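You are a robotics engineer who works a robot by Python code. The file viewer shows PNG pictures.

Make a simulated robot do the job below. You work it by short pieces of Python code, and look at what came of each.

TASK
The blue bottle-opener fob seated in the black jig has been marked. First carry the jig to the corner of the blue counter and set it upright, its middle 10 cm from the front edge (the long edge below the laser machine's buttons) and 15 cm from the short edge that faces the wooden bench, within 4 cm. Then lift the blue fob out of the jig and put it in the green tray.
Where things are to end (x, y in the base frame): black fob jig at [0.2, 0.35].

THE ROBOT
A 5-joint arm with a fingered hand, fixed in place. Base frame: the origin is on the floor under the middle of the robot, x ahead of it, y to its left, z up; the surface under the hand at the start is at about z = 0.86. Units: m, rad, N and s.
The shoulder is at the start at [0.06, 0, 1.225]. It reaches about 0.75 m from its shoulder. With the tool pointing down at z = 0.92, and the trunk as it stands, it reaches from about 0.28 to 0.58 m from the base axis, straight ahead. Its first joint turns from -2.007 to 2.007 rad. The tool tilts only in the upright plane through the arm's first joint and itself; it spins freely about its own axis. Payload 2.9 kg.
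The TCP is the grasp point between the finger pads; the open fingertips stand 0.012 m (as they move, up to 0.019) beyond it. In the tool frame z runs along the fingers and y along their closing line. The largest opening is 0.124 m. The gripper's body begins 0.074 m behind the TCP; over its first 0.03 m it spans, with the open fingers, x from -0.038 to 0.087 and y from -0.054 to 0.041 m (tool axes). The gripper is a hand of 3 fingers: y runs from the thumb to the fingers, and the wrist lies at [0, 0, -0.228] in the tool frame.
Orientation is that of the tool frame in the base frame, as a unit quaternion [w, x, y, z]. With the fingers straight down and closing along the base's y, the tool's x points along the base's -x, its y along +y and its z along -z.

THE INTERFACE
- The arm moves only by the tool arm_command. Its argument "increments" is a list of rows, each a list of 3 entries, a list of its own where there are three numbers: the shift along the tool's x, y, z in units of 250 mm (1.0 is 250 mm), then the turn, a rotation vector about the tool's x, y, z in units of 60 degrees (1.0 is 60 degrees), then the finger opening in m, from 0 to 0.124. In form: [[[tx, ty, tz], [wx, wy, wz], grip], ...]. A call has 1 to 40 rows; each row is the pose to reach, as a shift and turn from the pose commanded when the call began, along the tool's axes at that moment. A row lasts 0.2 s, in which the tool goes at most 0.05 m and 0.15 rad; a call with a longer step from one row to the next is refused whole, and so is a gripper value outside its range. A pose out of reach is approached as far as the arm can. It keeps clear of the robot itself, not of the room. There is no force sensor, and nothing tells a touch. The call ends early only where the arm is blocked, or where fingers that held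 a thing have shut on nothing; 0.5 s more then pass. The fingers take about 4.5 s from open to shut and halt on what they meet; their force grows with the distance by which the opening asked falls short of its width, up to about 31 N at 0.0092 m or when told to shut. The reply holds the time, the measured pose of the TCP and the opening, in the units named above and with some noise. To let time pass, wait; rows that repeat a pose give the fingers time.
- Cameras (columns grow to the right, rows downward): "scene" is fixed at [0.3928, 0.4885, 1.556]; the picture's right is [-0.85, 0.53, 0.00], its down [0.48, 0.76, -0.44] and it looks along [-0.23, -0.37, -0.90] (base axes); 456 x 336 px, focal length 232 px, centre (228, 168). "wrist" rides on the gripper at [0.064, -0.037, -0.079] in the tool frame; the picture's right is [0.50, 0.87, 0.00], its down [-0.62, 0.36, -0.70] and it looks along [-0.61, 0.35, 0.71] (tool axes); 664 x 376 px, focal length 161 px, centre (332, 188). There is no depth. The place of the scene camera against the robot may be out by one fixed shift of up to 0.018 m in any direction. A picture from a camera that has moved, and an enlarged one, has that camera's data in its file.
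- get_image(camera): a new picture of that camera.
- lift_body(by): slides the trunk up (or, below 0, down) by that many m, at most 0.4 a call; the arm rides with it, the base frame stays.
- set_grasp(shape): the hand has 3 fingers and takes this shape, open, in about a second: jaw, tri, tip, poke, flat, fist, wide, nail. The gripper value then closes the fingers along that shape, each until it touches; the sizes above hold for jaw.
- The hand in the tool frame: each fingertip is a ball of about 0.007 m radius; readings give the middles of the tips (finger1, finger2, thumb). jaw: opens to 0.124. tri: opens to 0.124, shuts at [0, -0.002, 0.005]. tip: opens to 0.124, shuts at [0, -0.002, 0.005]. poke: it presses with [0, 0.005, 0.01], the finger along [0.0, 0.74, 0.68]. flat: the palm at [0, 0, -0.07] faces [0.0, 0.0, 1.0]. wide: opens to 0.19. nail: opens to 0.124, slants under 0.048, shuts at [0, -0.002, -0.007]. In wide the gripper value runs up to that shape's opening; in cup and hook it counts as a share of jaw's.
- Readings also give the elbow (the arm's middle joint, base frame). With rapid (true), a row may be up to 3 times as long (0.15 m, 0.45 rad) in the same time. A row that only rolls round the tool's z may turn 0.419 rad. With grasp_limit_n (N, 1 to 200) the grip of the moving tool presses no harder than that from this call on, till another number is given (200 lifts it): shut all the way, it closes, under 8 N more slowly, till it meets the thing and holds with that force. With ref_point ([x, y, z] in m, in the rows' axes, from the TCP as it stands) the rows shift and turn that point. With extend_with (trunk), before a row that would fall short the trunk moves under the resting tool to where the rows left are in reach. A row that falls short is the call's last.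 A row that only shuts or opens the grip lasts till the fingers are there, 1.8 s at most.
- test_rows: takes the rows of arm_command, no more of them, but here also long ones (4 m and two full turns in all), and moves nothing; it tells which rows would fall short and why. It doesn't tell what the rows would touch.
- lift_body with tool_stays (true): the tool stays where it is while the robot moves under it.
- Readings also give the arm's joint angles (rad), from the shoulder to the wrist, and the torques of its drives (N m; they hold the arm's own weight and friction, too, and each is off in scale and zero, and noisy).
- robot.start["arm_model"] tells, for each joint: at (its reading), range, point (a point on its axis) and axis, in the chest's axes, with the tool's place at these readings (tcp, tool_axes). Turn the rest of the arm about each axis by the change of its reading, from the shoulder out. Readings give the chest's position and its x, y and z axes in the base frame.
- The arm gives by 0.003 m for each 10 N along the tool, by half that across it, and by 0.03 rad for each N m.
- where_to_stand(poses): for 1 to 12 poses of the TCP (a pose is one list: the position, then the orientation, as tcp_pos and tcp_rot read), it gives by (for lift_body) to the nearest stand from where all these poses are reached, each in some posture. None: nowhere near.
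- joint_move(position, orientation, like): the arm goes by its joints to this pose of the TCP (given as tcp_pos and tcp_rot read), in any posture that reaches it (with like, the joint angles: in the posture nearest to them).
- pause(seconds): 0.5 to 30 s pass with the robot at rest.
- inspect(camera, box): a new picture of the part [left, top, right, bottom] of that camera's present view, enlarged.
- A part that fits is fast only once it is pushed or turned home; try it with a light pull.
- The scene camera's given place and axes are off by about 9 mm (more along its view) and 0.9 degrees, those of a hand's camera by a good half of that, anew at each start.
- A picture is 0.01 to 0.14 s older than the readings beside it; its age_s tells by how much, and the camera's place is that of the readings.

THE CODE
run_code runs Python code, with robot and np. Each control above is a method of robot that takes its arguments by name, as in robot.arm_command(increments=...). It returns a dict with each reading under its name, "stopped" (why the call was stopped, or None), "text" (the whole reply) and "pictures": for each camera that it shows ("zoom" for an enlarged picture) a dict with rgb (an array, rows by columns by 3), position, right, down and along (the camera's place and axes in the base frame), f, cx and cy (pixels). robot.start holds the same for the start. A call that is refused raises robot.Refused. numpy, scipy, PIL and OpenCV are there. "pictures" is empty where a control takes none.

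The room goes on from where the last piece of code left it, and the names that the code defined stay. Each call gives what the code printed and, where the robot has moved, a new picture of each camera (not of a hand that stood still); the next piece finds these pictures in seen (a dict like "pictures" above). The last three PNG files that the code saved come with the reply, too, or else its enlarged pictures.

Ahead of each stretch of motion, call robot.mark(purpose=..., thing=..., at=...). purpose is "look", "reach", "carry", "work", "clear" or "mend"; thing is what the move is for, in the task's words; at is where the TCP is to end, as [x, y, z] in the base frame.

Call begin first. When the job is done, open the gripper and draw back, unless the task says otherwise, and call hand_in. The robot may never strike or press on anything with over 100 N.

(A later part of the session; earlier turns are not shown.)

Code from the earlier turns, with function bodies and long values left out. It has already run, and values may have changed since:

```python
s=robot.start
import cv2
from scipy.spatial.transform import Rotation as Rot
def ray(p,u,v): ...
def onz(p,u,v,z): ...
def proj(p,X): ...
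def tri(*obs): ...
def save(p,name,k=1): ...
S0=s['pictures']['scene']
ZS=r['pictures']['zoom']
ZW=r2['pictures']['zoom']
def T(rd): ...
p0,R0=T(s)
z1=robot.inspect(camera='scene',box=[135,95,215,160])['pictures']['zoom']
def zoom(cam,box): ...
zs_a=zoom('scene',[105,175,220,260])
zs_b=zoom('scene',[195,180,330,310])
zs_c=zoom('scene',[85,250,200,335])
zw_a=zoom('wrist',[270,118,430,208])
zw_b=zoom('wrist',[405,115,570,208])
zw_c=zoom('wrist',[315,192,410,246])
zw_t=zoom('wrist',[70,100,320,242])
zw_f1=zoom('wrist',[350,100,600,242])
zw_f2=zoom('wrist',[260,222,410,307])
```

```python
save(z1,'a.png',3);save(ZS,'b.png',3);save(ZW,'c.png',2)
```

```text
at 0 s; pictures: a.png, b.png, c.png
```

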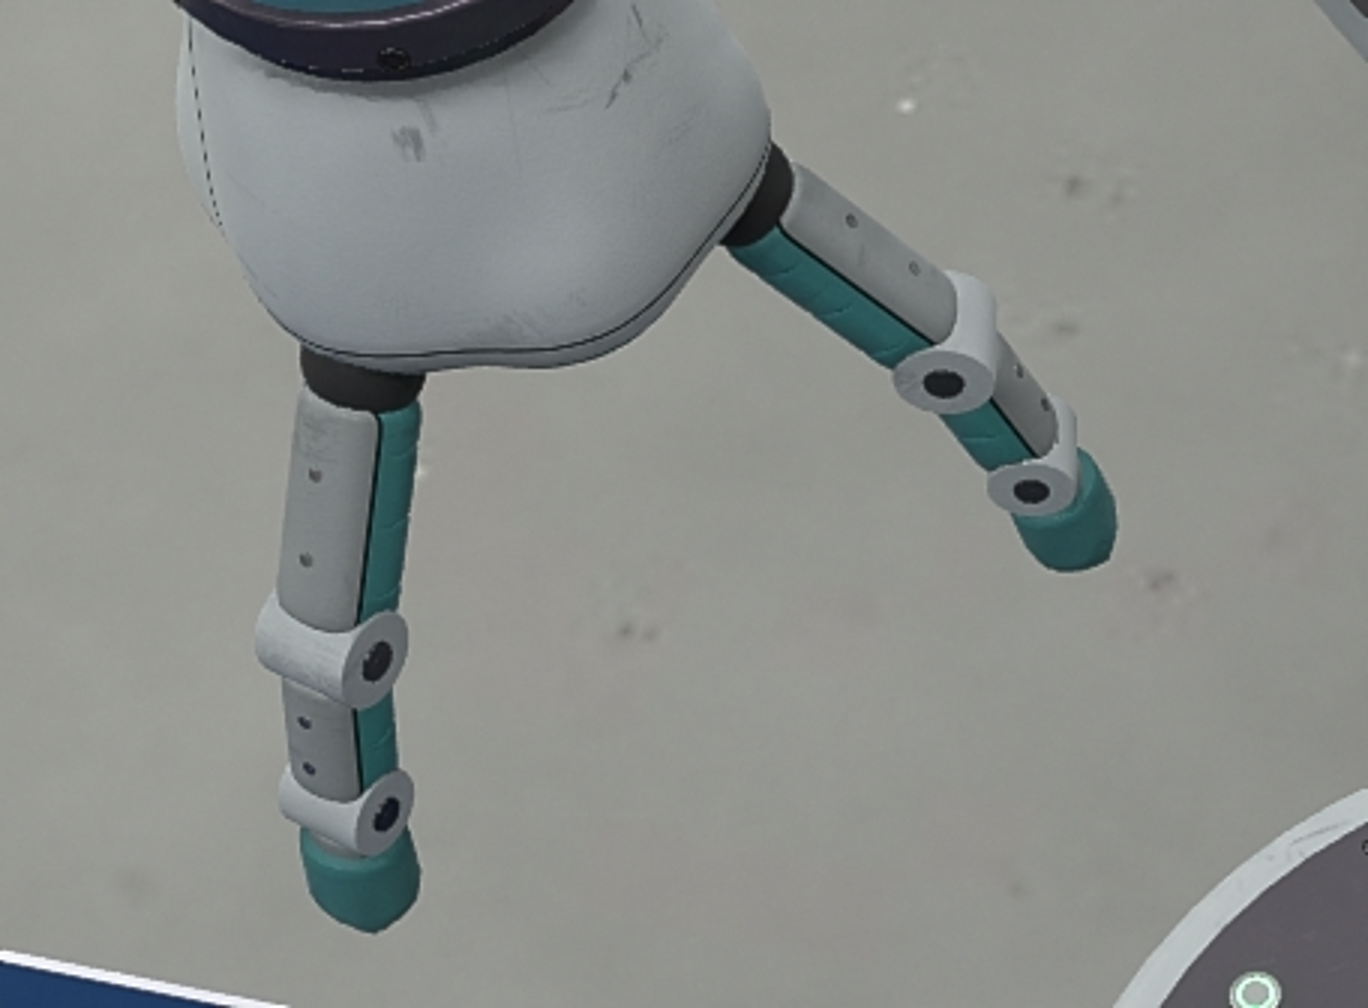

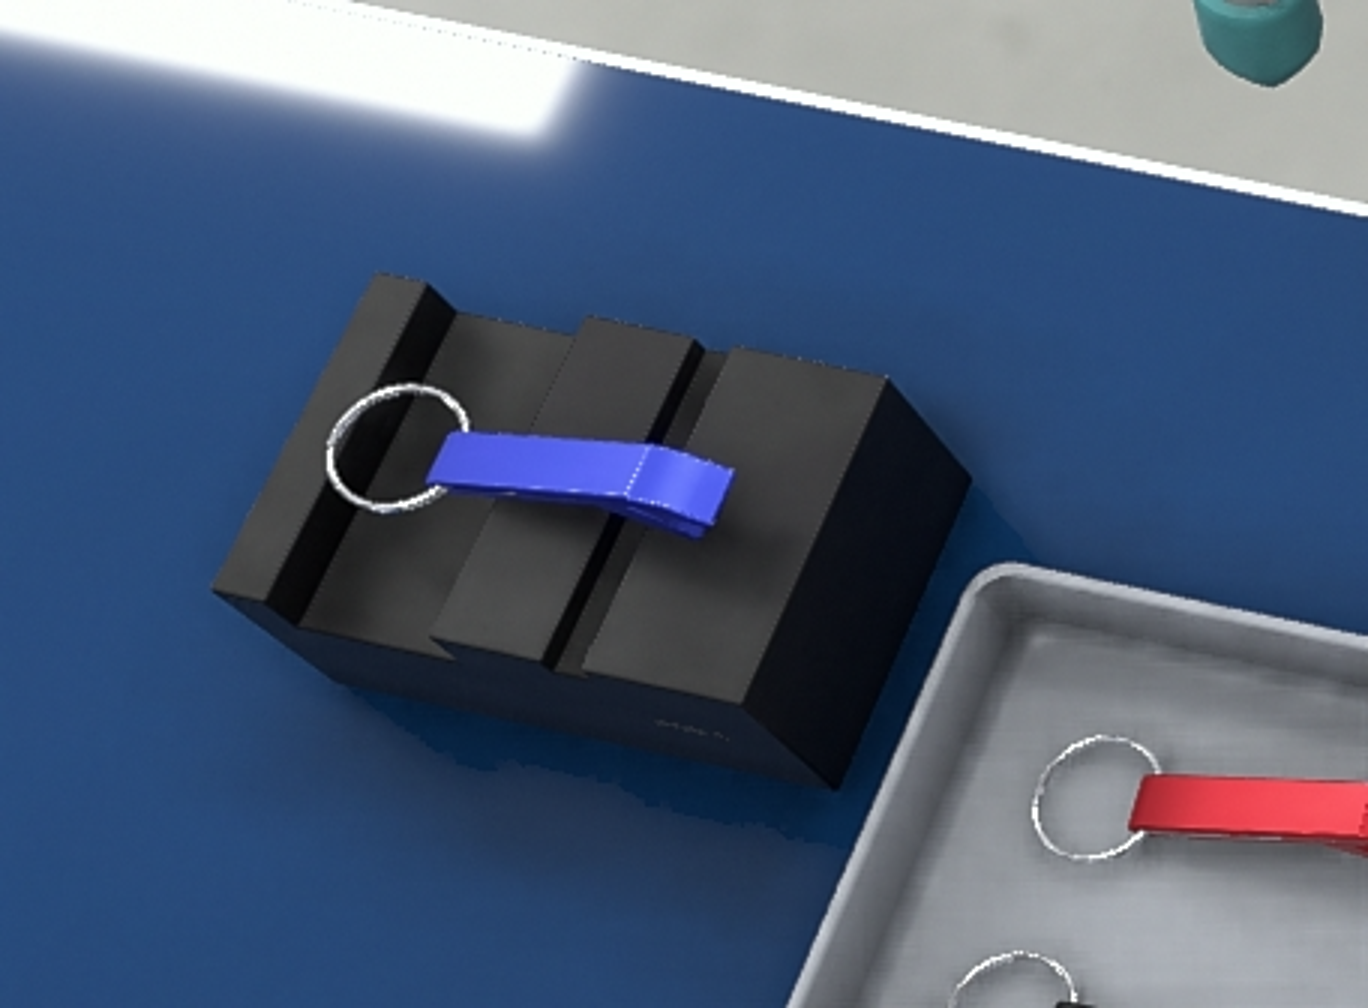

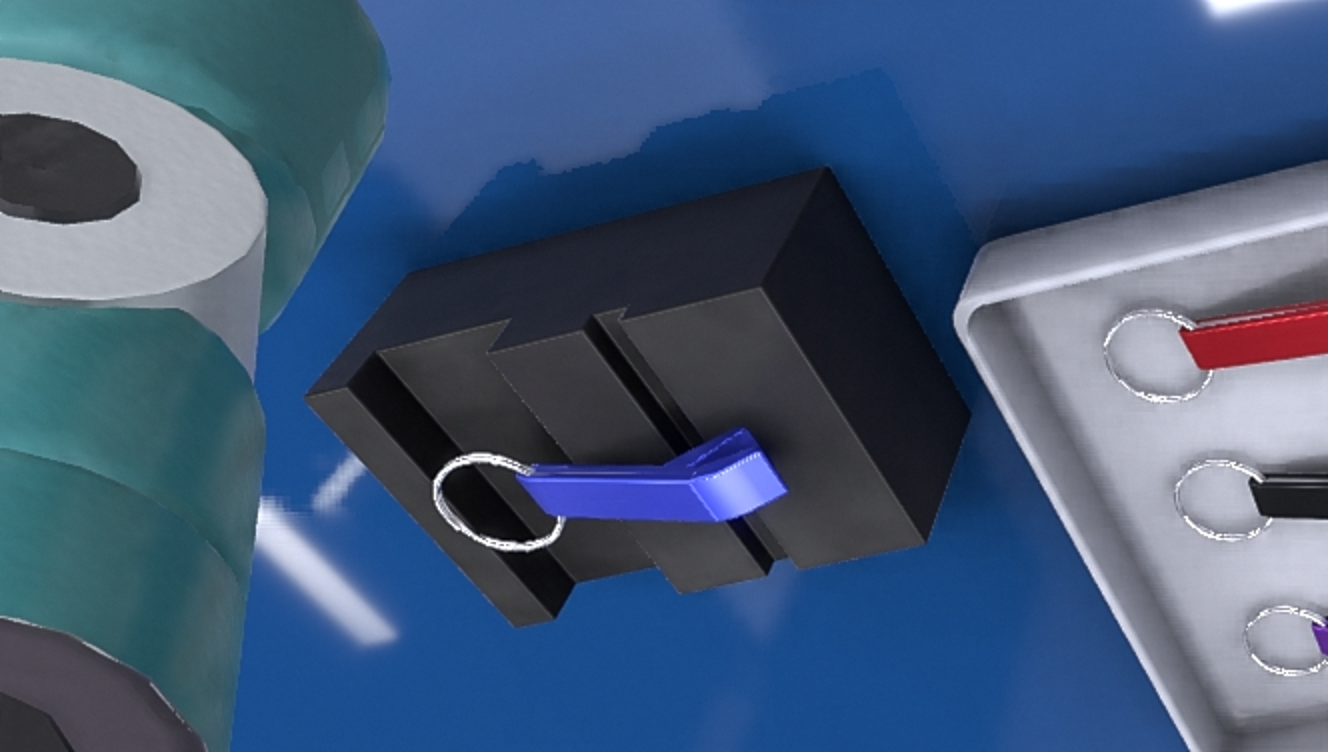

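```python
from scipy.optimize import least_squares
PAR={};PRI={};OBS=[]
def par(n,v,sig=None):
    if n not in PAR:
        PAR[n]=np.atleast_1d(np.array(v,float))
    if sig is not None: PRI[n]=(np.atleast_1d(np.array(v,float)),np.array(sig,float))
def cor(p,cam,P=None):
    P=P or PAR
    A=np.array([p['right'],p['down'],p['along']]).T
    A2=A@Rot.from_rotvec(P[cam+'r']).as_matrix()
    q=dict(p);q['position']=p['position']+A@P[cam+'t'];q['right'],q['down'],q['along']=A2.T
    return q
par('st',[0,0,0],[.012,.012,.018]);par('sr',[0,0,0],.012);par('wt',[0,0,0],[.004,.004,.006]);par('wr',[0,0,0],.007)
par('zc',.86,.01)
def ob(p,cam,fn,u,v,k=1,sig=None,name=''):
    f0=232.5 if cam=='s' else 161.2
    if sig is None: sig=0.25
    OBS.append((p,cam,fn,np.array([u,v])/k,sig*p['f']/f0,name))
def lev(name,zname,xy=(.4,.2),z=.86):
    par(name,xy);par(zname,z)
    return lambda P:np.array([*P[name],P[zname][0]])
for n,a,b in [('r1',(314,178),(286,355)),('r2',(558,230),(654,273)),('r3',(273,281),(339,475)),('r4',(520,342),(684,412)),('r5',(223,407),(393,591)),('r6',(483,457),(709,524))]:
    f=lev(n,'zring');ob(zs_a,'s',f,*a,2,name=n);ob(zw_a,'w',f,*b,2,name=n)
for n,a,b in [('g1',(264,74),(123,318)),('g2',(791,181),(1026,108)),('g3',(684,596),(1026,595)),('g4',(101,465),(336,711))]:
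    f=lev(n,'zgrey');ob(zs_a,'s',f,*a,2,.6,name=n);ob(zw_a,'w',f,*b,2,.6,name=n)
for n,a,b in [('t1',(240,237),(181,324)),('t2',(629,320),(1230,117)),('t3',(603,645),None),('t4',(171,541),(116,711))]:
    f=lev(n,'zgreen');ob(zs_b,'s',f,*a,2,.6,name=n)
    if b: ob(zw_b,'w',f,*b,2,.6,name=n)
par('card',(.3,.5));f=lambda P:np.array([*P['card'],P['zc'][0]+.001]);ob(zs_b,'s',f,318,594,2,name='card');ob(zw_b,'w',f,322,668,2,3,name='card')
for n,a,b in [('h1',(263,211),(280,353)),('h2',(447,258),(570,311)),('h3',(629,317),(874,276)),('h4',(168,453),(349,518)),('h5',(355,520),(617,492)),('h6',(550,587),(897,463))]:
    f=lev(n,'ztag');ob(zs_c,'s',f,*a,2,.15,name=n);ob(zw_c,'w',f,*b,2,.15,name=n)
# jig: local a (ring end -> head end), b (front -> back)
par('jig',[.53,.04,np.radians(136)]);par('jd',[.1,.064,.045])
def jigpt(a,b,h,key='jig'):
    def fn(P):
        x,y,th=P[key];L,Wd,H=P['jd'];ea=np.array([np.cos(th),np.sin(th),0]);eb=np.array([np.sin(th),-np.cos(th),0])
        aa=P[a][0] if isinstance(a,str) else a*L/2
        hh=P[h][0] if isinstance(h,str) else h*H
        return np.array([x,y,P['zc'][0]+hh])+aa*ea+b*Wd/2*eb
    return fn
for n,v in dict(a1=-.04,a2=-.008,a3=.013,a4=.02,hL=.045,hM=.045,hP=.035).items(): par(n,v)
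JS=[((-1,-1,'hL'),(376,273),(305,397)),((1,-1,1),(889,377),(762,287)),((1,1,1),(744,703),(927,542)),((-1,1,'hL'),(212,590),(516,627)),
((1,-1,0),(972,480),(828,167)),((1,1,0),(837,791),(971,414)),((-1,1,0),(337,683),None),((-1,-1,0),None,(411,273)),
(('a1',-1,'hL'),(427,283),(348,387)),(('a1',1,'hL'),(265,600),(555,619)),(('a1',-1,'hP'),(457,313),(377,351)),(('a1',1,'hP'),(299,625),(577,583)),
(('a2',-1,'hM'),(587,316),(488,352)),(('a2',1,'hM'),(431,636),(681,593)),(('a3',-1,'hM'),(695,338),(584,329)),(('a3',1,'hM'),(542,660),(767,575)),(('a4',-1,1),(733,347),(619,321)),(('a4',1,1),(582,669),(799,569))]
for k,a,b in JS:
    if a: ob(ZS,'s',jigpt(*k),*a,3,.2,name=str(k))
    if b: ob(ZW,'w',jigpt(*k),*b,2,.2,name=str(k))
# hand
ER=dict(th=np.array([0,-1,0.]),f1=np.array([.866,.5,0]),f2=np.array([-.866,.5,0]))
par('J2',[.06,.009,-.035]);par('J3',[.068,.008,-.01]);par('apex',[.069,0,.012],[.001,1e-5,.002])
def handpt(fg,j,side,pose):
    er=ER[fg];et=np.cross([0,0,1],er)
    return lambda P:pose[0]+pose[1]@(er*P[j][0]+et*side*P[j][1]+np.array([0,0,P[j][2]]))
po=(p0,R0)
ob(z1,'s',handpt('f1','J2',1,po),943,383,3,name='f1J2');ob(z1,'s',handpt('f1','J3',1,po),1031,490,3,name='f1J3')
ob(z1,'s',handpt('f2','J2',-1,po),377,659,3,name='f2J2');ob(z1,'s',handpt('f2','J3',-1,po),386,814,3,name='f2J3')
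ob(z1,'s',handpt('f2','apex',0,po),374,928,3,.5,name='f2ap');ob(z1,'s',handpt('f1','apex',0,po),1072,560,3,.8,name='f1ap')
ob(zw_t,'w',handpt('th','J3',1,po),654,220,2,1.5,name='thJ3');ob(zw_f1,'w',handpt('f1','J3',-1,po),686,232,2,.6,name='f1J3');ob(zw_f1,'w',handpt('f1','J2',-1,po),801,567,2,.6,name='f1J2')
ob(zw_f2,'w',handpt('f2','J3',1,po),574,310,2,.8,name='f2J3');ob(zw_f2,'w',handpt('f2','J3',-1,po),731,310,2,.8,name='f2J3')
ob(zw_f2,'w',handpt('f2','J2',1,po),549,615,2,.8,name='f2J2');ob(zw_f2,'w',handpt('f2','J2',-1,po),759,615,2,.8,name='f2J2')
ob(zw_f2,'w',handpt('f2','apex',0,po),652,84,2,1,name='f2ap')
def solve(show=True):
    names=list(PAR);sz=[len(PAR[n]) for n in names];ix=np.cumsum([0]+sz)
    un=lambda x:{n:x[ix[i]:ix[i+1]] for i,n in enumerate(names)}
    def res(x):
        P=un(x);out=[];cache={}
        for p,cam,fn,uv,sg,nm in OBS:
            if id(p) not in cache: cache[id(p)]=cor(p,cam,P)
            out.append((proj(cache[id(p)],fn(P))-uv)/sg)
        for n,(v,sg) in PRI.items(): out.append((P[n]-v)/sg)
        return np.concatenate(out)
    r=least_squares(res,np.concatenate([PAR[n] for n in names]),loss='soft_l1',x_scale=0.01,max_nfev=60)
    PAR.update(un(r.x));sd=un(np.sqrt(np.diag(np.linalg.pinv(r.jac.T@r.jac))))
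    for i,o in enumerate(OBS):
        e=r.fun[2*i:2*i+2]
        if np.abs(e).max()>2.5: print('resid',o[1],o[5],e)
    print('cost',r.cost,len(r.fun))
    for n in (names if show is True else show): print(n,PAR[n],sd[n])
solve()
```

```text
resid s g1 [15.8983 29.1324]
resid w g1 [38.5287  0.2137]
resid s g2 [-1.0875 15.1267]
resid w g2 [-12.9182  -4.3499]
resid w g3 [-13.5753 -19.2612]
resid s g4 [29.3939 -2.6979]
resid w g4 [ 16.5554 -28.5532]
resid s t1 [-37.0048  12.1242]
resid w t1 [-87.9982 -28.9605]
resid s t2 [-150.5768  -12.4369]
resid w t2 [-290.0807    9.8164]
resid s t3 [-174.9566 -107.0076]
resid s t4 [-24.6868 -46.1276]
resid w t4 [-69.8959 -70.869 ]
resid s card [19.4784 -0.0159]
resid w h3 [-1.565  -2.6082]
resid w (1, -1, 1) [-0.943  -3.3383]
resid s (1, 1, 1) [-0.503  -2.6241]
resid w (-1, -1, 0) [1.2676 3.7345]
resid s f2J2 [-10.2815  -0.5922]
resid s f2J3 [-11.0317   3.1662]
resid s f2ap [-3.3094  0.3806]
resid w thJ3 [ 3.6373 -0.6081]
resid w f1J3 [4.333  0.4229]
resid w f1J2 [-0.2331 -4.5708]
resid w f2J3 [0.9512 5.9394]
resid w f2J3 [1.3003 6.1596]
resid w f2J2 [2.2085 4.4605]
resid w f2J2 [1.1181 4.7213]
cost 1496.4527519232424 194
st [-0.0321 -0.0242  0.1671] [0.0275 0.0231 0.1123]
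sr [ 0.0517  0.0039 -0.0005] [0.0096 0.0062 0.0051]
wt [-0.0021 -0.0024  0.0352] [0.0009 0.003  0.0223]
wr [ 0.0353  0.0029 -0.0108] [0.0069 0.0049 0.0045]
zc [0.9185] [0.0448]
r1 [0.4218 0.1238] [0.0285 0.0019]
zring [0.9222] [0.0438]
r2 [0.3696 0.1756] [0.0144 0.0156]
r3 [0.4435 0.1459] [0.0344 0.0076]
r4 [0.3926 0.199 ] [0.0206 0.0219]
r5 [0.468  0.1714] [0.0411 0.0145]
r6 [0.4144 0.2215] [0.0266 0.028 ]
g1 [0.4218 0.1281] [0.0669 0.0858]
zgrey [0.9051] [0.0796]
g2 [0.3169 0.209 ] [0.0182 0.033 ]
g3 [0.3891 0.2759] [0.0203 0.0452]
g4 [0.4724 0.1791] [0.0835 0.0506]
t1 [0.355  0.2363] [0.2521 0.2308]
zgreen [0.8377] [0.3677]
t2 [0.3418 0.2485] [0.4105 0.3743]
t3 [0.3894 0.2359] [2.938  2.2799]
t4 [0.3936 0.2776] [0.2348 0.354 ]
card [0.3454 0.4012] [0.0149 0.0773]
h1 [0.5298 0.248 ] [0.0579 0.0352]
ztag [0.9178] [0.045]
h2 [0.4955 0.2821] [0.0486 0.0445]
h3 [0.4633 0.3175] [0.0399 0.0541]
h4 [0.5658 0.2855] [0.0677 0.0454]
h5 [0.5338 0.3213] [0.059  0.0551]
h6 [0.5012 0.3571] [0.0502 0.0649]
jig [0.4623 0.0588 2.3738] [0.0395 0.0162 0.0063]
jd [0.0747 0.0475 0.0336] [0.0203 0.0129 0.0091]
a1 [-0.0299] [0.0081]
a2 [-0.0061] [0.0017]
a3 [0.0095] [0.0026]
a4 [0.0152] [0.0041]
hL [0.0328] [0.0089]
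hM [0.0334] [0.0091]
hP [0.0239] [0.0065]
J2 [ 0.0426  0.0058 -0.0284] [0.0116 0.0017 0.0114]
J3 [ 0.0506  0.0057 -0.0085] [0.0137 0.0017 0.0063]
apex [ 0.0523 -0.      0.0138] [0.0142 0.     0.0029]
at 0 s; pictures: none, as the robot has not moved
```

```python
def solve(show=True):
    names=list(PAR);sz=[len(PAR[n]) for n in names];ix=np.cumsum([0]+sz)
    un=lambda x:{n:x[ix[i]:ix[i+1]] for i,n in enumerate(names)}
    def res(x):
        P=un(x);out=[];cache={}
        for p,cam,fn,uv,sg,nm in OBS:
            if id(p) not in cache: cache[id(p)]=cor(p,cam,P)
            out.append((proj(cache[id(p)],fn(P))-uv)/sg)
        for n,(v,sg) in PRI.items(): out.append((P[n]-v)/sg)
        return np.concatenate(out)
    r=least_squares(res,np.concatenate([PAR[n] for n in names]),x_scale=0.01,max_nfev=15)
    r=least_squares(res,r.x,loss='soft_l1',f_scale=2,x_scale=0.01,max_nfev=8)
    PAR.update(un(r.x));sd=un(np.sqrt(np.diag(np.linalg.pinv(r.jac.T@r.jac))))
    for i,o in enumerate(OBS):
        e=r.fun[2*i:2*i+2]
        if np.abs(e).max()>2.5: print('resid',o[1],o[5],e)
    print('cost',r.cost,len(r.fun))
    for n in (names if show is True else show): print(n,PAR[n],sd[n])
for n in PRI: PAR[n]=PRI[n][0].copy()
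solve()
Sb=cor(zs_b,'s');zc=PAR['zc'][0]
c=onz(Sb,696/2,60/2,zc);e=onz(cor(S0,'s'),0,390/3,zc);sh=onz(Sb,658/2,671/2,zc)
ea=(e-c)/np.linalg.norm(e-c);eb=(sh-c)/np.linalg.norm(sh-c);print(c,ea,eb,c+.15*ea+.1*eb)
```

```text
cost 11.563791500793677 194
st [-0.0005 -0.0125  0.0122] [0.0029 0.003  0.0098]
sr [0.0138 0.0062 0.0082] [0.0038 0.0034 0.0032]
wt [-0.0012 -0.0015  0.0102] [0.0004 0.0015 0.0023]
wr [-0.0023 -0.0018 -0.0065] [0.0022 0.0032 0.0025]
zc [0.8665] [0.0046]
r1 [0.4676 0.1321] [0.0028 0.001 ]
zring [0.8714] [0.0045]
r2 [0.3975 0.202 ] [0.0016 0.0017]
r3 [0.4976 0.1617] [0.0033 0.0012]
r4 [0.4293 0.2335] [0.0021 0.0022]
r5 [0.5318 0.1961] [0.0039 0.0017]
r6 [0.4594 0.264 ] [0.0026 0.0027]
g1 [0.4646 0.0907] [0.0029 0.0014]
zgrey [0.8896] [0.0043]
g2 [0.315  0.2401] [0.0011 0.0024]
g3 [0.4214 0.3485] [0.0023 0.0042]
g4 [0.5723 0.1984] [0.0047 0.0021]
t1 [0.3181 0.3357] [0.0013 0.004 ]
zgreen [0.8894] [0.0044]
t2 [0.1682 0.4854] [0.003  0.0065]
t3 [0.2755 0.5932] [0.0023 0.0084]
t4 [0.4256 0.4441] [0.0025 0.0058]
card [0.3775 0.503 ] [0.0018 0.0067]
h1 [0.6158 0.2991] [0.0053 0.0033]
ztag [0.8718] [0.0046]
h2 [0.5698 0.3455] [0.0045 0.0041]
h3 [0.5265 0.3939] [0.0038 0.0049]
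h4 [0.6663 0.3493] [0.0062 0.0042]
h5 [0.6233 0.3985] [0.0055 0.005 ]
h6 [0.5793 0.4476] [0.0047 0.0058]
jig [0.5204 0.044  2.3557] [0.0036 0.0016 0.0037]
jd [0.0999 0.0644 0.0444] [0.0018 0.0011 0.0009]
a1 [-0.04] [0.0008]
a2 [-0.0086] [0.0004]
a3 [0.0124] [0.0004]
a4 [0.02] [0.0005]
hL [0.0447] [0.0009]
hM [0.0444] [0.0009]
hP [0.0328] [0.0008]
J2 [ 0.0556  0.0078 -0.0426] [0.001  0.0004 0.0022]
J3 [ 0.0652  0.0071 -0.016 ] [0.0012 0.0004 0.0021]
apex [0.07   0.     0.0114] [0.001  0.     0.0019]
[0.0265 0.3902 0.8665] [ 0.7055 -0.7087  0.    ] [0.7066 0.7076 0.    ] [0.203  0.3547 0.8665]
at 0 s; pictures: none, as the robot has not moved
```

```python
def Rdown(yaw_y):
    y=np.array([np.cos(yaw_y),np.sin(yaw_y),0]);z=np.array([0,0,-1.]);return np.array([np.cross(y,z),y,z]).T
def quat(R):
    q=Rot.from_matrix(R).as_quat();return [q[3],q[0],q[1],q[2]]
CMD=dict(p=p0.copy(),R=R0.copy(),g=0.124)
def mkrows(poses):
    rows=[]
    for p,R,g in poses:
        t=CMD['R'].T@(p-CMD['p'])/0.25;w=Rot.from_matrix(CMD['R'].T@R).as_rotvec()/np.radians(60)
        rows.append([t.tolist(),w.tolist(),float(g)])
    return rows
def bez(P,t):
    P=[np.array(x,float) for x in P]
    while len(P)>1: P=[(1-t)*a+t*b for a,b in zip(P,P[1:])]
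    return P[0]
def path(ctrl,R1=None,g1=None,n=10,rot=(0,1),gr=(0,1)):
    P=[CMD['p']]+list(ctrl);R1=CMD['R'] if R1 is None else R1;g1=CMD['g'] if g1 is None else g1
    ts=np.linspace(0,1,400);pts=np.array([bez(P,t) for t in ts]);L=np.r_[0,np.cumsum(np.linalg.norm(np.diff(pts,axis=0),axis=1))]
    w=Rot.from_matrix(CMD['R'].T@R1).as_rotvec();out=[]
    for i in range(1,n+1):
        u=(1-np.cos(np.pi*i/n))/2
        p=bez(P,np.interp(u*L[-1],L,ts)) if L[-1]>1e-9 else P[0]
        a=np.clip((u-rot[0])/(rot[1]-rot[0]),0,1);b=np.clip((u-gr[0])/(gr[1]-gr[0]),0,1)
        out.append((p,CMD['R']@Rot.from_rotvec(w*a).as_matrix(),CMD['g']+(g1-CMD['g'])*b))
    return out
LOG=[]
def go(poses,**kw):
    r=robot.arm_command(increments=mkrows(poses),**kw)
    CMD.update(p=np.array(poses[-1][0]),R=poses[-1][1],g=poses[-1][2]);LOG.append(r)
    print(r['text']);p,R=T(r);print('stopped',r['stopped'],'err',p-CMD['p'],Rot.from_matrix(R@CMD['R'].T).as_rotvec())
    return r
R45=Rdown(np.radians(45));EB=np.array([.7071,.7071,0]);EA=np.array([-.7071,.7071,0])
pg=np.array([.5204,.044,.897])+.016*EB
print(robot.where_to_stand(poses=[[*pg,*quat(R45)],[.214,.366,.897,*quat(R45)],[.29,.455,.885,*quat(R45)],[.29,.455,.98,*quat(R45)],[*pg[:2],.98,*quat(R45)]])['text'])
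pre=np.array([*pg[:2],.955])
ps=path([[*pg[:2],1.06],pre],R45,.112,n=11,rot=(0,.95))
print(robot.test_rows(increments=mkrows(ps+[(pg,R45,.112)]))['text'])
```

```text
by: None
every row is in reach
fingertips at the last pose, as now bent (base frame): [[0.514, 0.12, 0.892], [0.598, 0.036, 0.892], [0.483, 0.005, 0.892]]
at 0 s; pictures: scene, wrist
```

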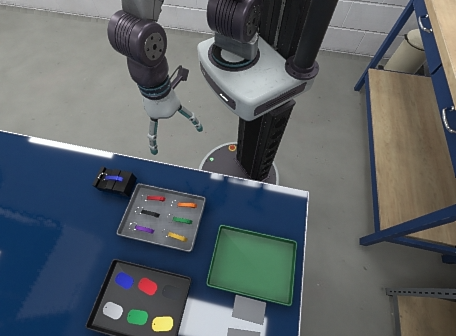

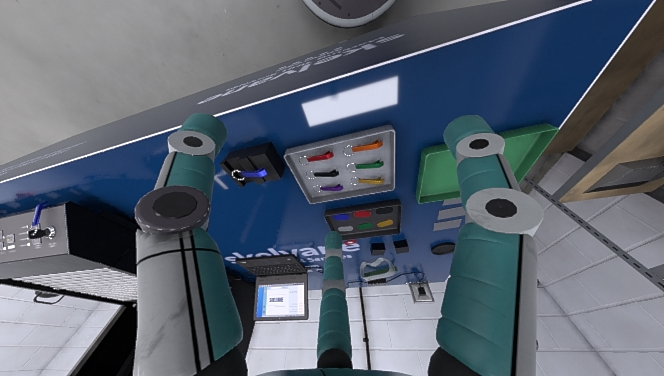

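```python
for p in [pg,[.214,.366,.897],[.29,.455,.885],[.28,.44,.885],[.275,.43,.885],[.27,.42,.885],[.29,.455,.98],[*pg[:2],.98]]:
    print(p,robot.where_to_stand(poses=[[*p,*quat(R45)]])['text'],'|',robot.test_rows(increments=mkrows([(np.array(p),R45,.1)]))['text'])
```

```text
[0.5317 0.0553 0.897 ] by: -0.1 | every row is in reach
fingertips at the last pose, as now bent (base frame): [[0.514, 0.12, 0.892], [0.598, 0.036, 0.892], [0.483, 0.005, 0.892]]
[0.214, 0.366, 0.897] by: 0.0 | every row is in reach
fingertips at the last pose, as now bent (base frame): [[0.196, 0.43, 0.892], [0.28, 0.347, 0.892], [0.165, 0.316, 0.892]]
[0.29, 0.455, 0.885] by: None | every row is in reach
fingertips at the last pose, as now bent (base frame): [[0.272, 0.519, 0.881], [0.356, 0.436, 0.881], [0.241, 0.405, 0.88]]
[0.28, 0.44, 0.885] by: -0.1 | every row is in reach
fingertips at the last pose, as now bent (base frame): [[0.262, 0.504, 0.881], [0.346, 0.421, 0.88], [0.231, 0.39, 0.88]]
[0.275, 0.43, 0.885] by: -0.1 | every row is in reach
fingertips at the last pose, as now bent (base frame): [[0.257, 0.494, 0.881], [0.341, 0.411, 0.88], [0.226, 0.38, 0.88]]
[0.27, 0.42, 0.885] by: -0.1 | every row is in reach
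fingertips at the last pose, as now bent (base frame): [[0.252, 0.484, 0.881], [0.336, 0.401, 0.88], [0.221, 0.37, 0.88]]
[0.29, 0.455, 0.98] by: None | every row is in reach
fingertips at the last pose, as now bent (base frame): [[0.272, 0.519, 0.976], [0.356, 0.436, 0.976], [0.241, 0.404, 0.975]]
[np.float64(0.5317136), np.float64(0.0553136), 0.98] by: 0.0 | every row is in reach
fingertips at the last pose, as now bent (base frame): [[0.514, 0.119, 0.975], [0.598, 0.036, 0.975], [0.483, 0.005, 0.975]]
at 0 s; pictures: scene, wrist
```

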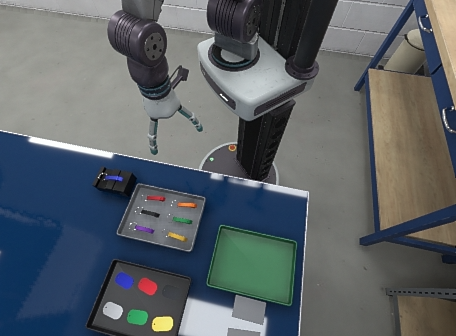

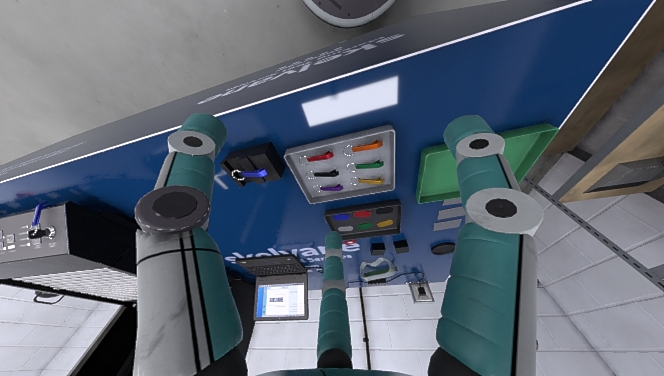

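```python
robot.mark(purpose='reach',thing='black fob jig',at=pg.tolist())
rA=go(ps)
WA=robot.get_image(camera='wrist')['pictures']['wrist']
save(WA,'a.png',2)
```

```text
clock: 3.3
tcp_pos: [0.5322, 0.0543, 0.9544]
tcp_rot: [-0.002, 0.384, 0.923, -0.002]
opening: 0.1121
shape: jaw
fingertips: [[0.0544, 0.0314, 0.0059], [-0.0533, 0.0315, 0.0051], [0.0004, -0.0614, 0.0051]]
joint angles: [-0.112, 1.173, 0.0, 1.122, 0.0, 0.848, -0.67]
joint torques: [0.41, -12.08, -0.18, -2.09, 0.02, 0.02, -0.04]
elbow: [0.3404, 0.0333, 1.3098]
joints allow a turn about the tool's z of: [3.665, -2.269]
trunk travel left (down, up): [-0.766, 0.224]
chest position: [0.0023, 0.0017, 1.2253]
chest axes: [[1.0, 0.0, -0.0012], [0.0, 1.0, -0.0014], [0.0012, 0.0014, 1.0]]
stopped None err [ 0.0005 -0.001  -0.0006] [-0.0022  0.0052 -0.0031]
at 3 s; pictures: scene, wrist, a.png
```

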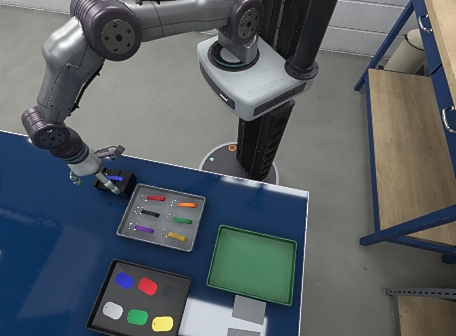

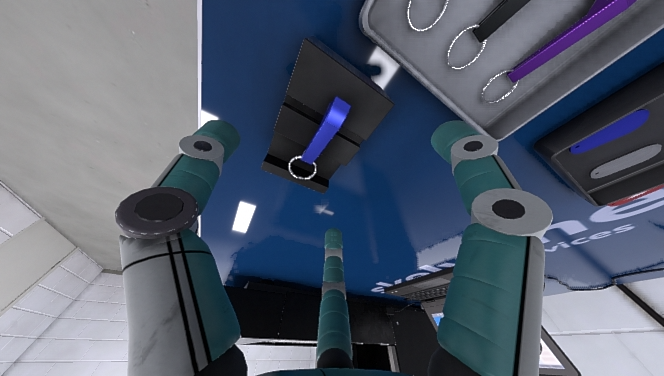

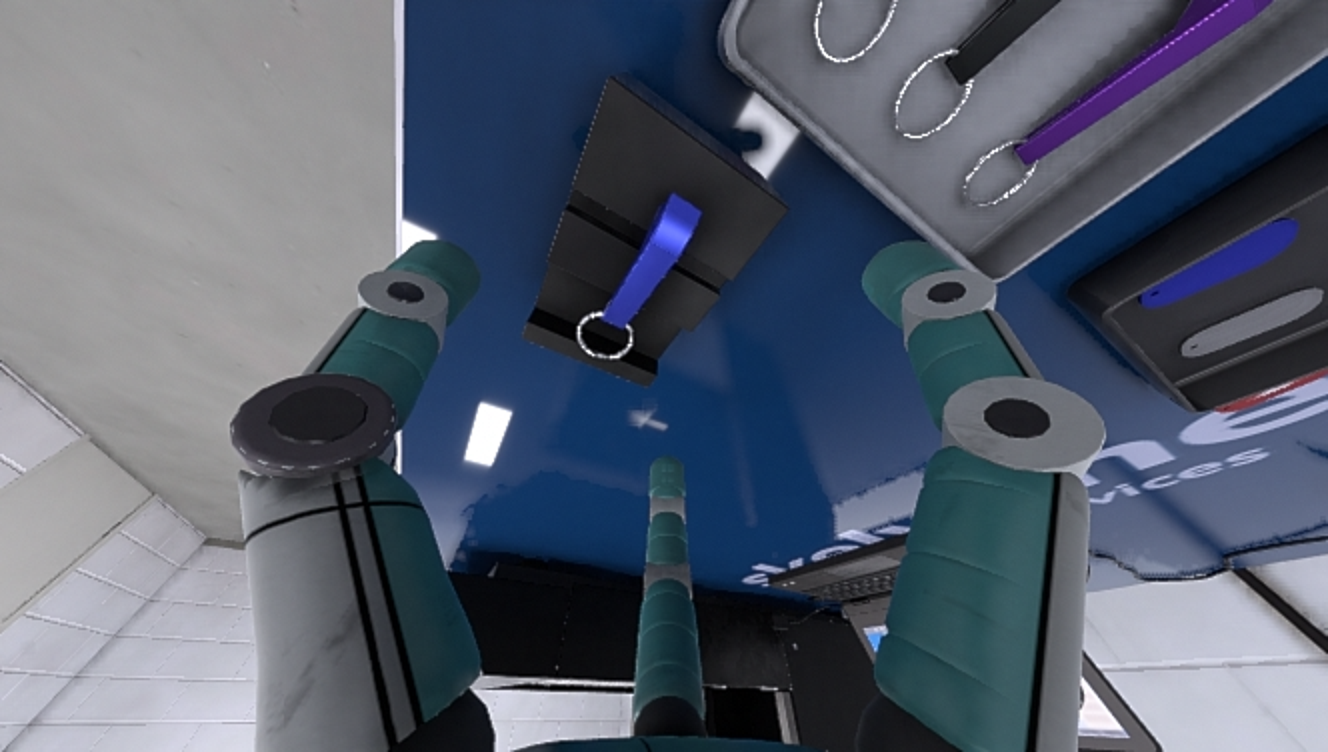

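```python
zA=zoom('wrist',[185,30,485,200]);zA2=zoom('wrist',[400,0,664,190]);zAs=zoom('scene',[60,140,145,203])
def gam(z,g=.6): return (255*(z['rgb']/255.)**g).astype('uint8')
def over(z,cam,pts,name,k=2,g=.6):
    a=np.ascontiguousarray(cv2.resize(gam(z,g),None,fx=k,fy=k,interpolation=cv2.INTER_CUBIC));c=cor(z,cam)
    for X in pts:
        u=proj(c,X)*k;cv2.circle(a,(int(u[0]),int(u[1])),2,(255,0,0),-1)
    save(a,name)
jp=[jigpt(*k)(PAR) for k,_,_ in JS]
over(zA,'w',jp,'a.png')
over(zA2,'w',[[*PAR[n],PAR[z][0]] for n,z in [('r3','zring'),('r5','zring'),('h1','ztag'),('h4','ztag')]],'b.png',g=.8)
poA=T(rA)
over(zAs,'s',jp+[handpt(f,j,sd,poA)(PAR) for f in ER for j,sd in (('apex',0),)],'c.png',3,.8)
```

```text
at 3 s; pictures: a.png, b.png, c.png
```

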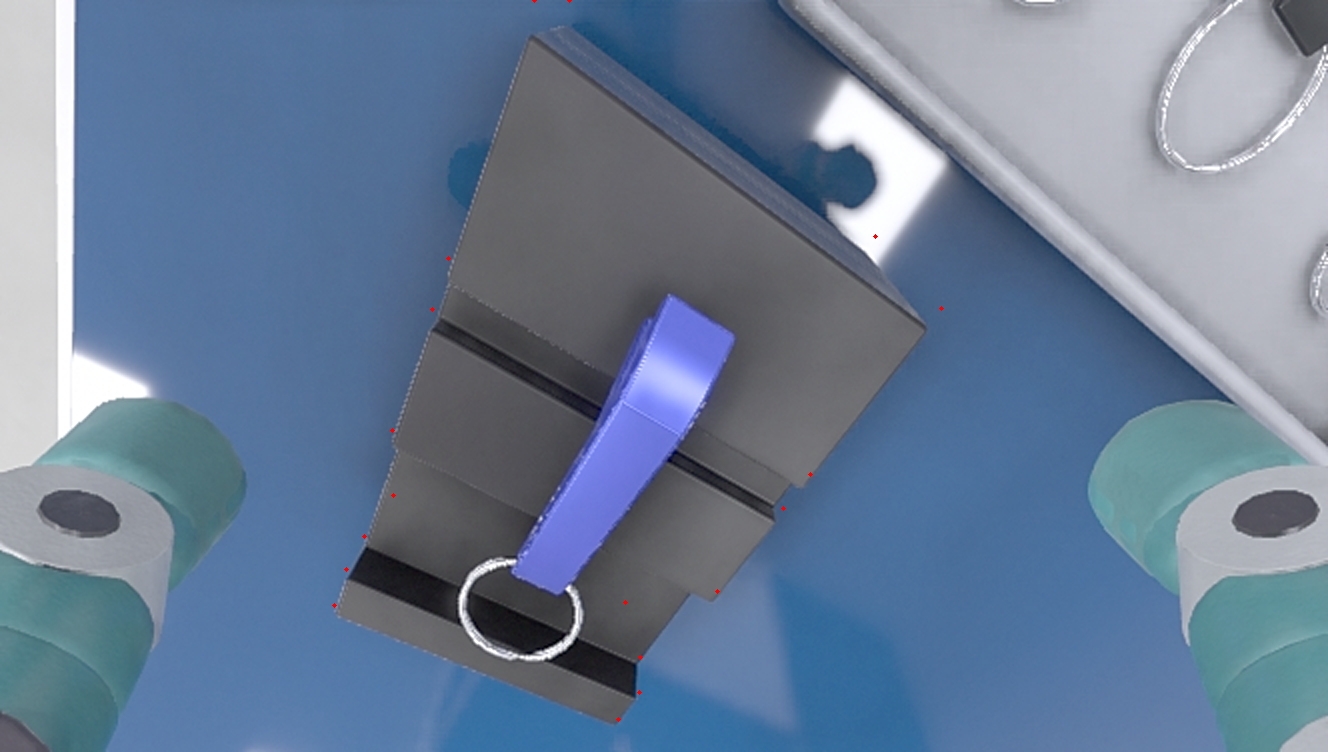

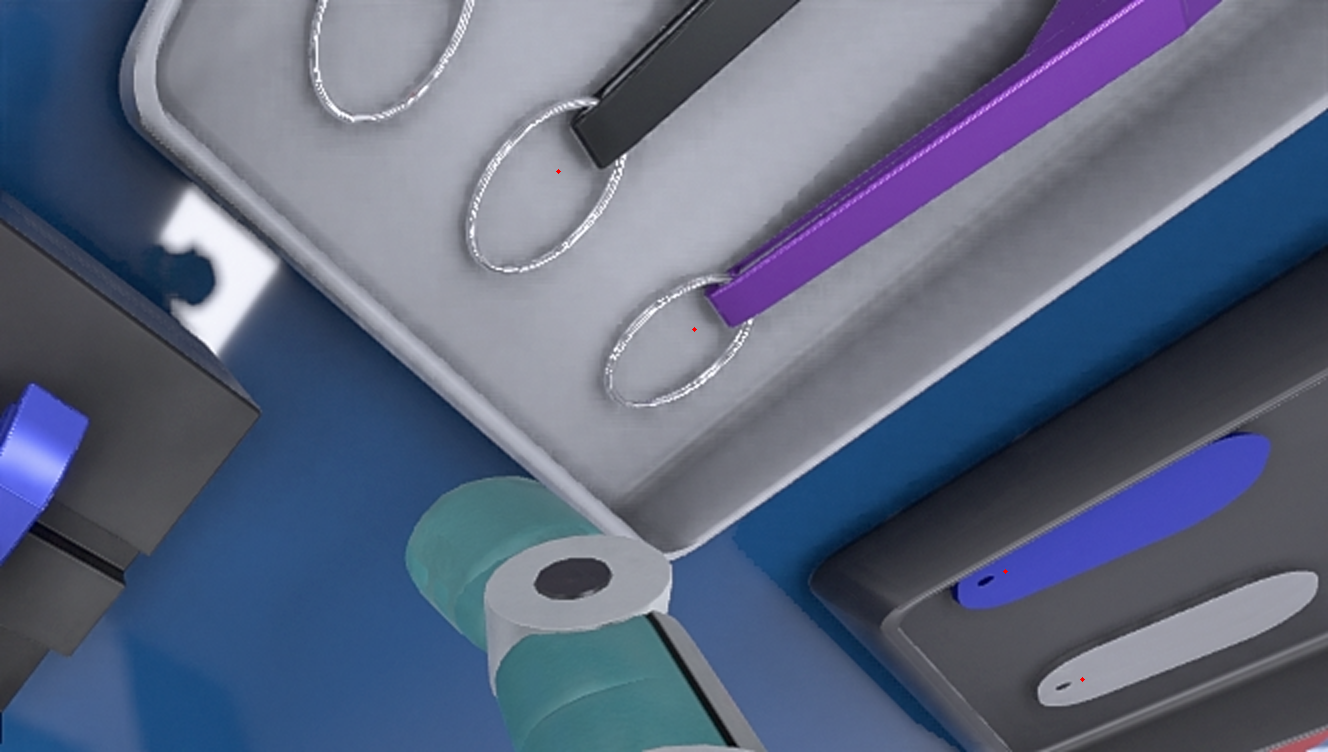

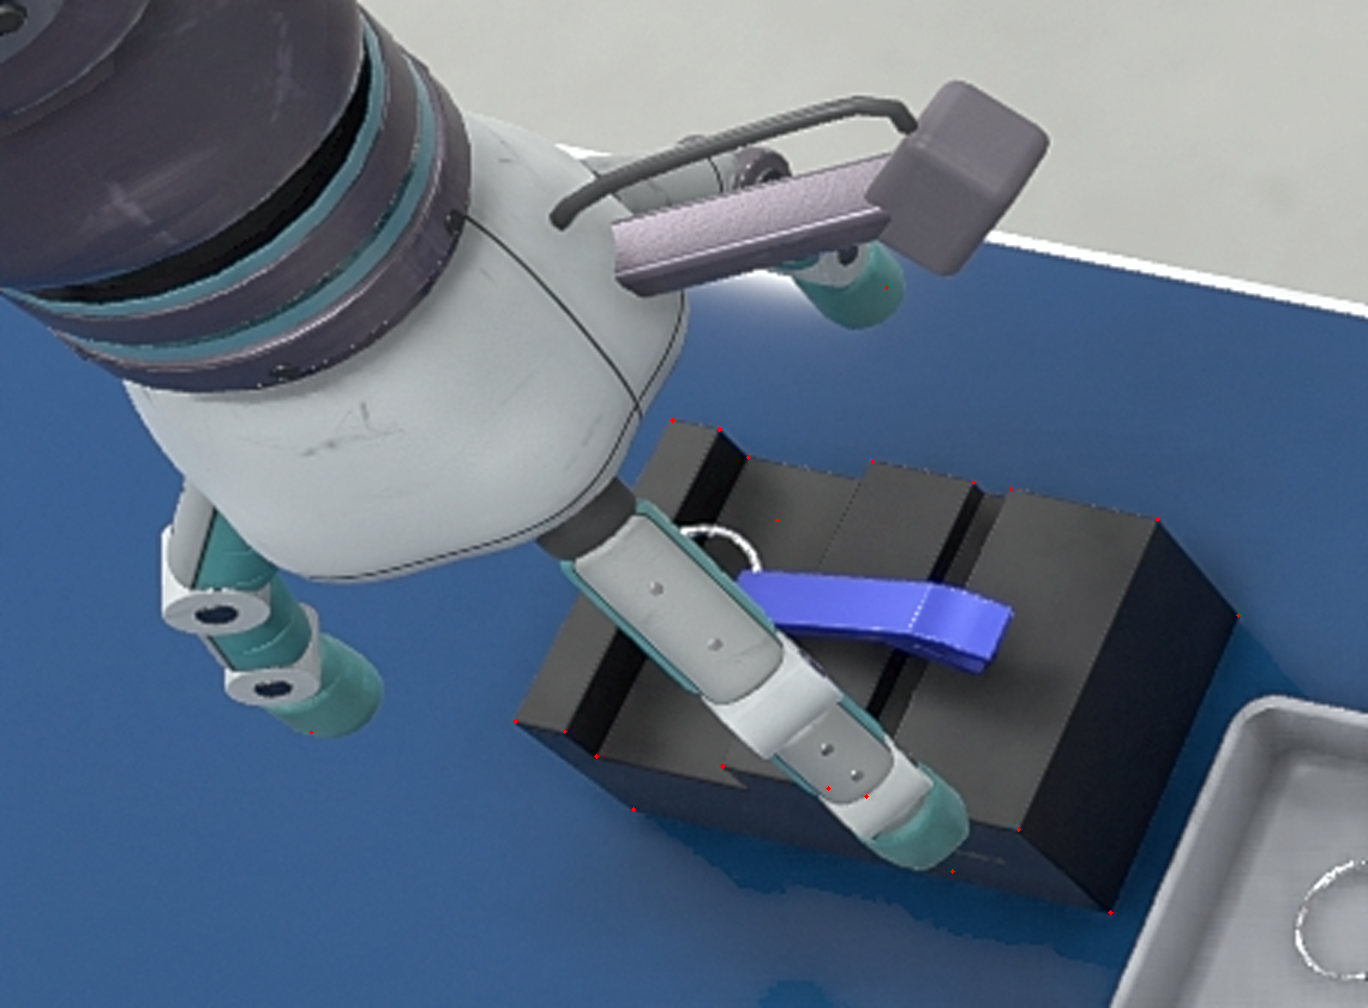

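```python
print(zA['position'],zA2['position'],WA['position'],zA['along'],WA['along'])
def cor(p,cam,P=None):
    P=P or PAR
    A=np.array([p['right'],p['down'],p['along']]).T
    r=P[cam[0]+'r'];t=P[cam[0]+'t']
    if len(cam)>1: r=r+P[cam+'r'];t=t+P[cam+'t']
    A2=A@Rot.from_rotvec(r).as_matrix()
    q=dict(p);q['position']=p['position']+A@t;q['right'],q['down'],q['along']=A2.T
    return q
def newview(n): par(n+'r',[0,0,0],.002);par(n+'t',[0,0,0],.0006)
newview('wA')
for k,uv in [((1,-1,1),(531,36)),((1,-1,0),(565,26)),((1,1,1),(927,328)),(('a4',-1,1),(448,284)),(('a4',1,1),(802,488)),(('a3',-1,'hM'),(431,331)),(('a3',1,'hM'),(775,521)),(('a2',-1,'hM'),(392,446)),(('a2',1,'hM'),(711,601)),(('a1',-1,'hL'),(348,580)),(('a1',1,'hL'),(636,698)),(('a1',-1,'hP'),(366,546)),(('a1',1,'hP'),(637,664)),((-1,-1,'hL'),(336,615)),((-1,1,'hL'),(615,724))]:
    ob(zA,'wA',jigpt(*k),*uv,2,.3,name='A'+str(k))
for n,z,uv in [('r3','zring',(546,187)),('r5','zring',(679,342)),('h1','ztag',(986,581)),('h4','ztag',(1063,686))]:
    ob(zA2,'wA',lev(n,z),*uv,2,.5,name='A'+n)
par('J2A',PAR['J2']);par('J3A',PAR['J3']);par('apexA',[.0625,0,.012],[.001,1e-5,.002])
ob(zAs,'s',handpt('f2','J2A',-1,poA),216,614,3,name='Af2J2');ob(zAs,'s',handpt('f2','J3A',-1,poA),271,689,3,name='Af2J3');ob(zAs,'s',handpt('th','J3A',1,poA),846,252,3,.5,name='AthJ3')
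ob(zA,'w',handpt('th','J3A',1,poA),79,513,2,1.5,name='AthJ3');ob(zA,'w',handpt('f1','J3A',-1,poA),1275,512,2,1,name='Af1J3');ob(WA,'w',handpt('f1','J2A',-1,poA),1016,418,2,1,name='Af1J2')
def pt(n,v=(.52,.04,.92)):
    par(n,v);return lambda P:P[n]
for n,a,b,c in [('ftF',(449,433),(519,476),(512,572)),('ftB',(428,482),(544,515),(560,595)),('fkF',(650,444),(689,483),(623,402)),('fkB',(626,497),(718,522),(681,431)),('fhF',(734,469),(759,449),(669,294)),('fhB',(712,525),(788,489),(735,335)),('fring',(399,447),(498,502),(521,609))]:
    f=pt(n);ob(ZS,'s',f,*a,3,name=n);ob(ZW,'w',f,*b,2,name=n);ob(zA,'wA',f,*c,2,.5,name=n)
solve(['st','sr','wt','wr','wAt','wAr','zc','jig','jd','zgrey','zgreen','ztag','zring','J2','J3','J2A','J3A','g1','g4','t1','t2','t3','t4','hP','a1','a2','a3','a4'])
def jloc(X,key='jig'):
    x,y,th=PAR[key];d=np.array(X)-[x,y,PAR['zc'][0]+PAR['jd'][2]]
    return np.array([d[0]*np.cos(th)+d[1]*np.sin(th),d[0]*np.sin(th)-d[1]*np.cos(th),d[2]])
for n in ['ftF','ftB','fkF','fkB','fhF','fhB','fring']: print(n,jloc(PAR[n]))
print(jloc([*PAR['g1'],.88]),jloc([*PAR['g4'],.88]))
```

```text
[0.4605 0.0732 1.0339] [0.4605 0.0732 1.0339] [0.4605 0.0732 1.0339] [ 0.6732 -0.1857 -0.7158] [ 0.6732 -0.1857 -0.7158]
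cost 21.84691518756662 295
st [ 0.0005 -0.0113  0.0065] [0.0013 0.0022 0.003 ]
sr [0.0137 0.0064 0.0109] [0.0031 0.0027 0.0018]
wt [-0.0009 -0.0016  0.009 ] [0.0003 0.0015 0.0016]
wr [-0.003  -0.004  -0.0048] [0.0015 0.0015 0.0019]
wAt [ 0.     -0.0005 -0.0001] [0.0003 0.0004 0.0005]
wAr [-0.0001  0.0006  0.0005] [0.0016 0.0013 0.0012]
zc [0.8642] [0.0022]
jig [0.5224 0.0425 2.3533] [0.0004 0.0003 0.0024]
jd [0.101  0.0651 0.0448] [0.0003 0.0002 0.0005]
zgrey [0.8876] [0.0024]
zgreen [0.8874] [0.0024]
ztag [0.8697] [0.0022]
zring [0.8695] [0.0021]
J2 [ 0.0563  0.008  -0.0431] [0.0004 0.0003 0.0021]
J3 [ 0.0659  0.0073 -0.0162] [0.0004 0.0003 0.0021]
J2A [ 0.057   0.0068 -0.0442] [0.0008 0.0015 0.0023]
J3A [ 0.0648  0.0051 -0.0142] [0.0016 0.0026 0.0036]
g1 [0.4661 0.0899] [0.0013 0.0011]
g4 [0.5752 0.1984] [0.0015 0.0014]
t1 [0.3188 0.3378] [0.0011 0.0015]
t2 [0.1678 0.4893] [0.0012 0.0021]
t3 [0.2765 0.598 ] [0.0018 0.0023]
t4 [0.4276 0.447 ] [0.0013 0.0017]
hP [0.0331] [0.0005]
a1 [-0.0404] [0.0002]
a2 [-0.0088] [0.0003]
a3 [0.0124] [0.0002]
a4 [0.02] [0.0002]
ftF [-0.0223 -0.005   0.0004]
ftB [-0.0223  0.0049  0.0012]
fkF [ 0.0237 -0.0048  0.0166]
fkB [0.0242 0.0047 0.0168]
fhF [ 0.0373 -0.0054  0.0111]
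fhB [0.0374 0.0052 0.0107]
fring [-0.03   -0.0003  0.0007]
[ 0.0733 -0.0065 -0.029 ] [ 0.0733  0.1474 -0.029 ]
at 3 s; pictures: none, as the robot has not moved
```

```python
pg=np.array([.5333,.0546,.8955])
robot.mark(purpose='reach',thing='black fob jig',at=pg.tolist())
ps=path([pg],n=6)
rB=go(ps+[(pg,R45,0.0)],grasp_limit_n=16)
zB=zoom('wrist',[150,0,560,232]);zBs=zoom('scene',[72,145,152,204])
save(gam(zB,.7),'a.png',2);save(gam(zBs,.8),'b.png',3)
```

```text
clock: 8.3
tcp_pos: [0.5337, 0.0541, 0.8961]
tcp_rot: [-0.001, 0.384, 0.923, -0.002]
opening: 0.0689
shape: jaw
fingertips: [[0.0286, 0.0164, 0.0063], [-0.0288, 0.0172, 0.0043], [0.0002, -0.0566, 0.0039]]
joint angles: [-0.11, 1.333, 0.0, 1.026, 0.0, 0.782, -0.672]
joint torques: [0.31, -11.73, -0.18, -2.03, 0.02, 0.2, -0.01]
elbow: [0.3533, 0.0329, 1.2618]
joints allow a turn about the tool's z of: [3.665, -2.269]
trunk travel left (down, up): [-0.766, 0.224]
chest position: [0.0025, 0.0018, 1.2253]
chest axes: [[1.0, 0.0, -0.0014], [0.0, 1.0, -0.0014], [0.0014, 0.0014, 1.0]]
stopped None err [ 0.0004 -0.0005  0.0006] [-0.0029  0.0034 -0.0031]
at 8 s; pictures: scene, wrist, a.png, b.png
```

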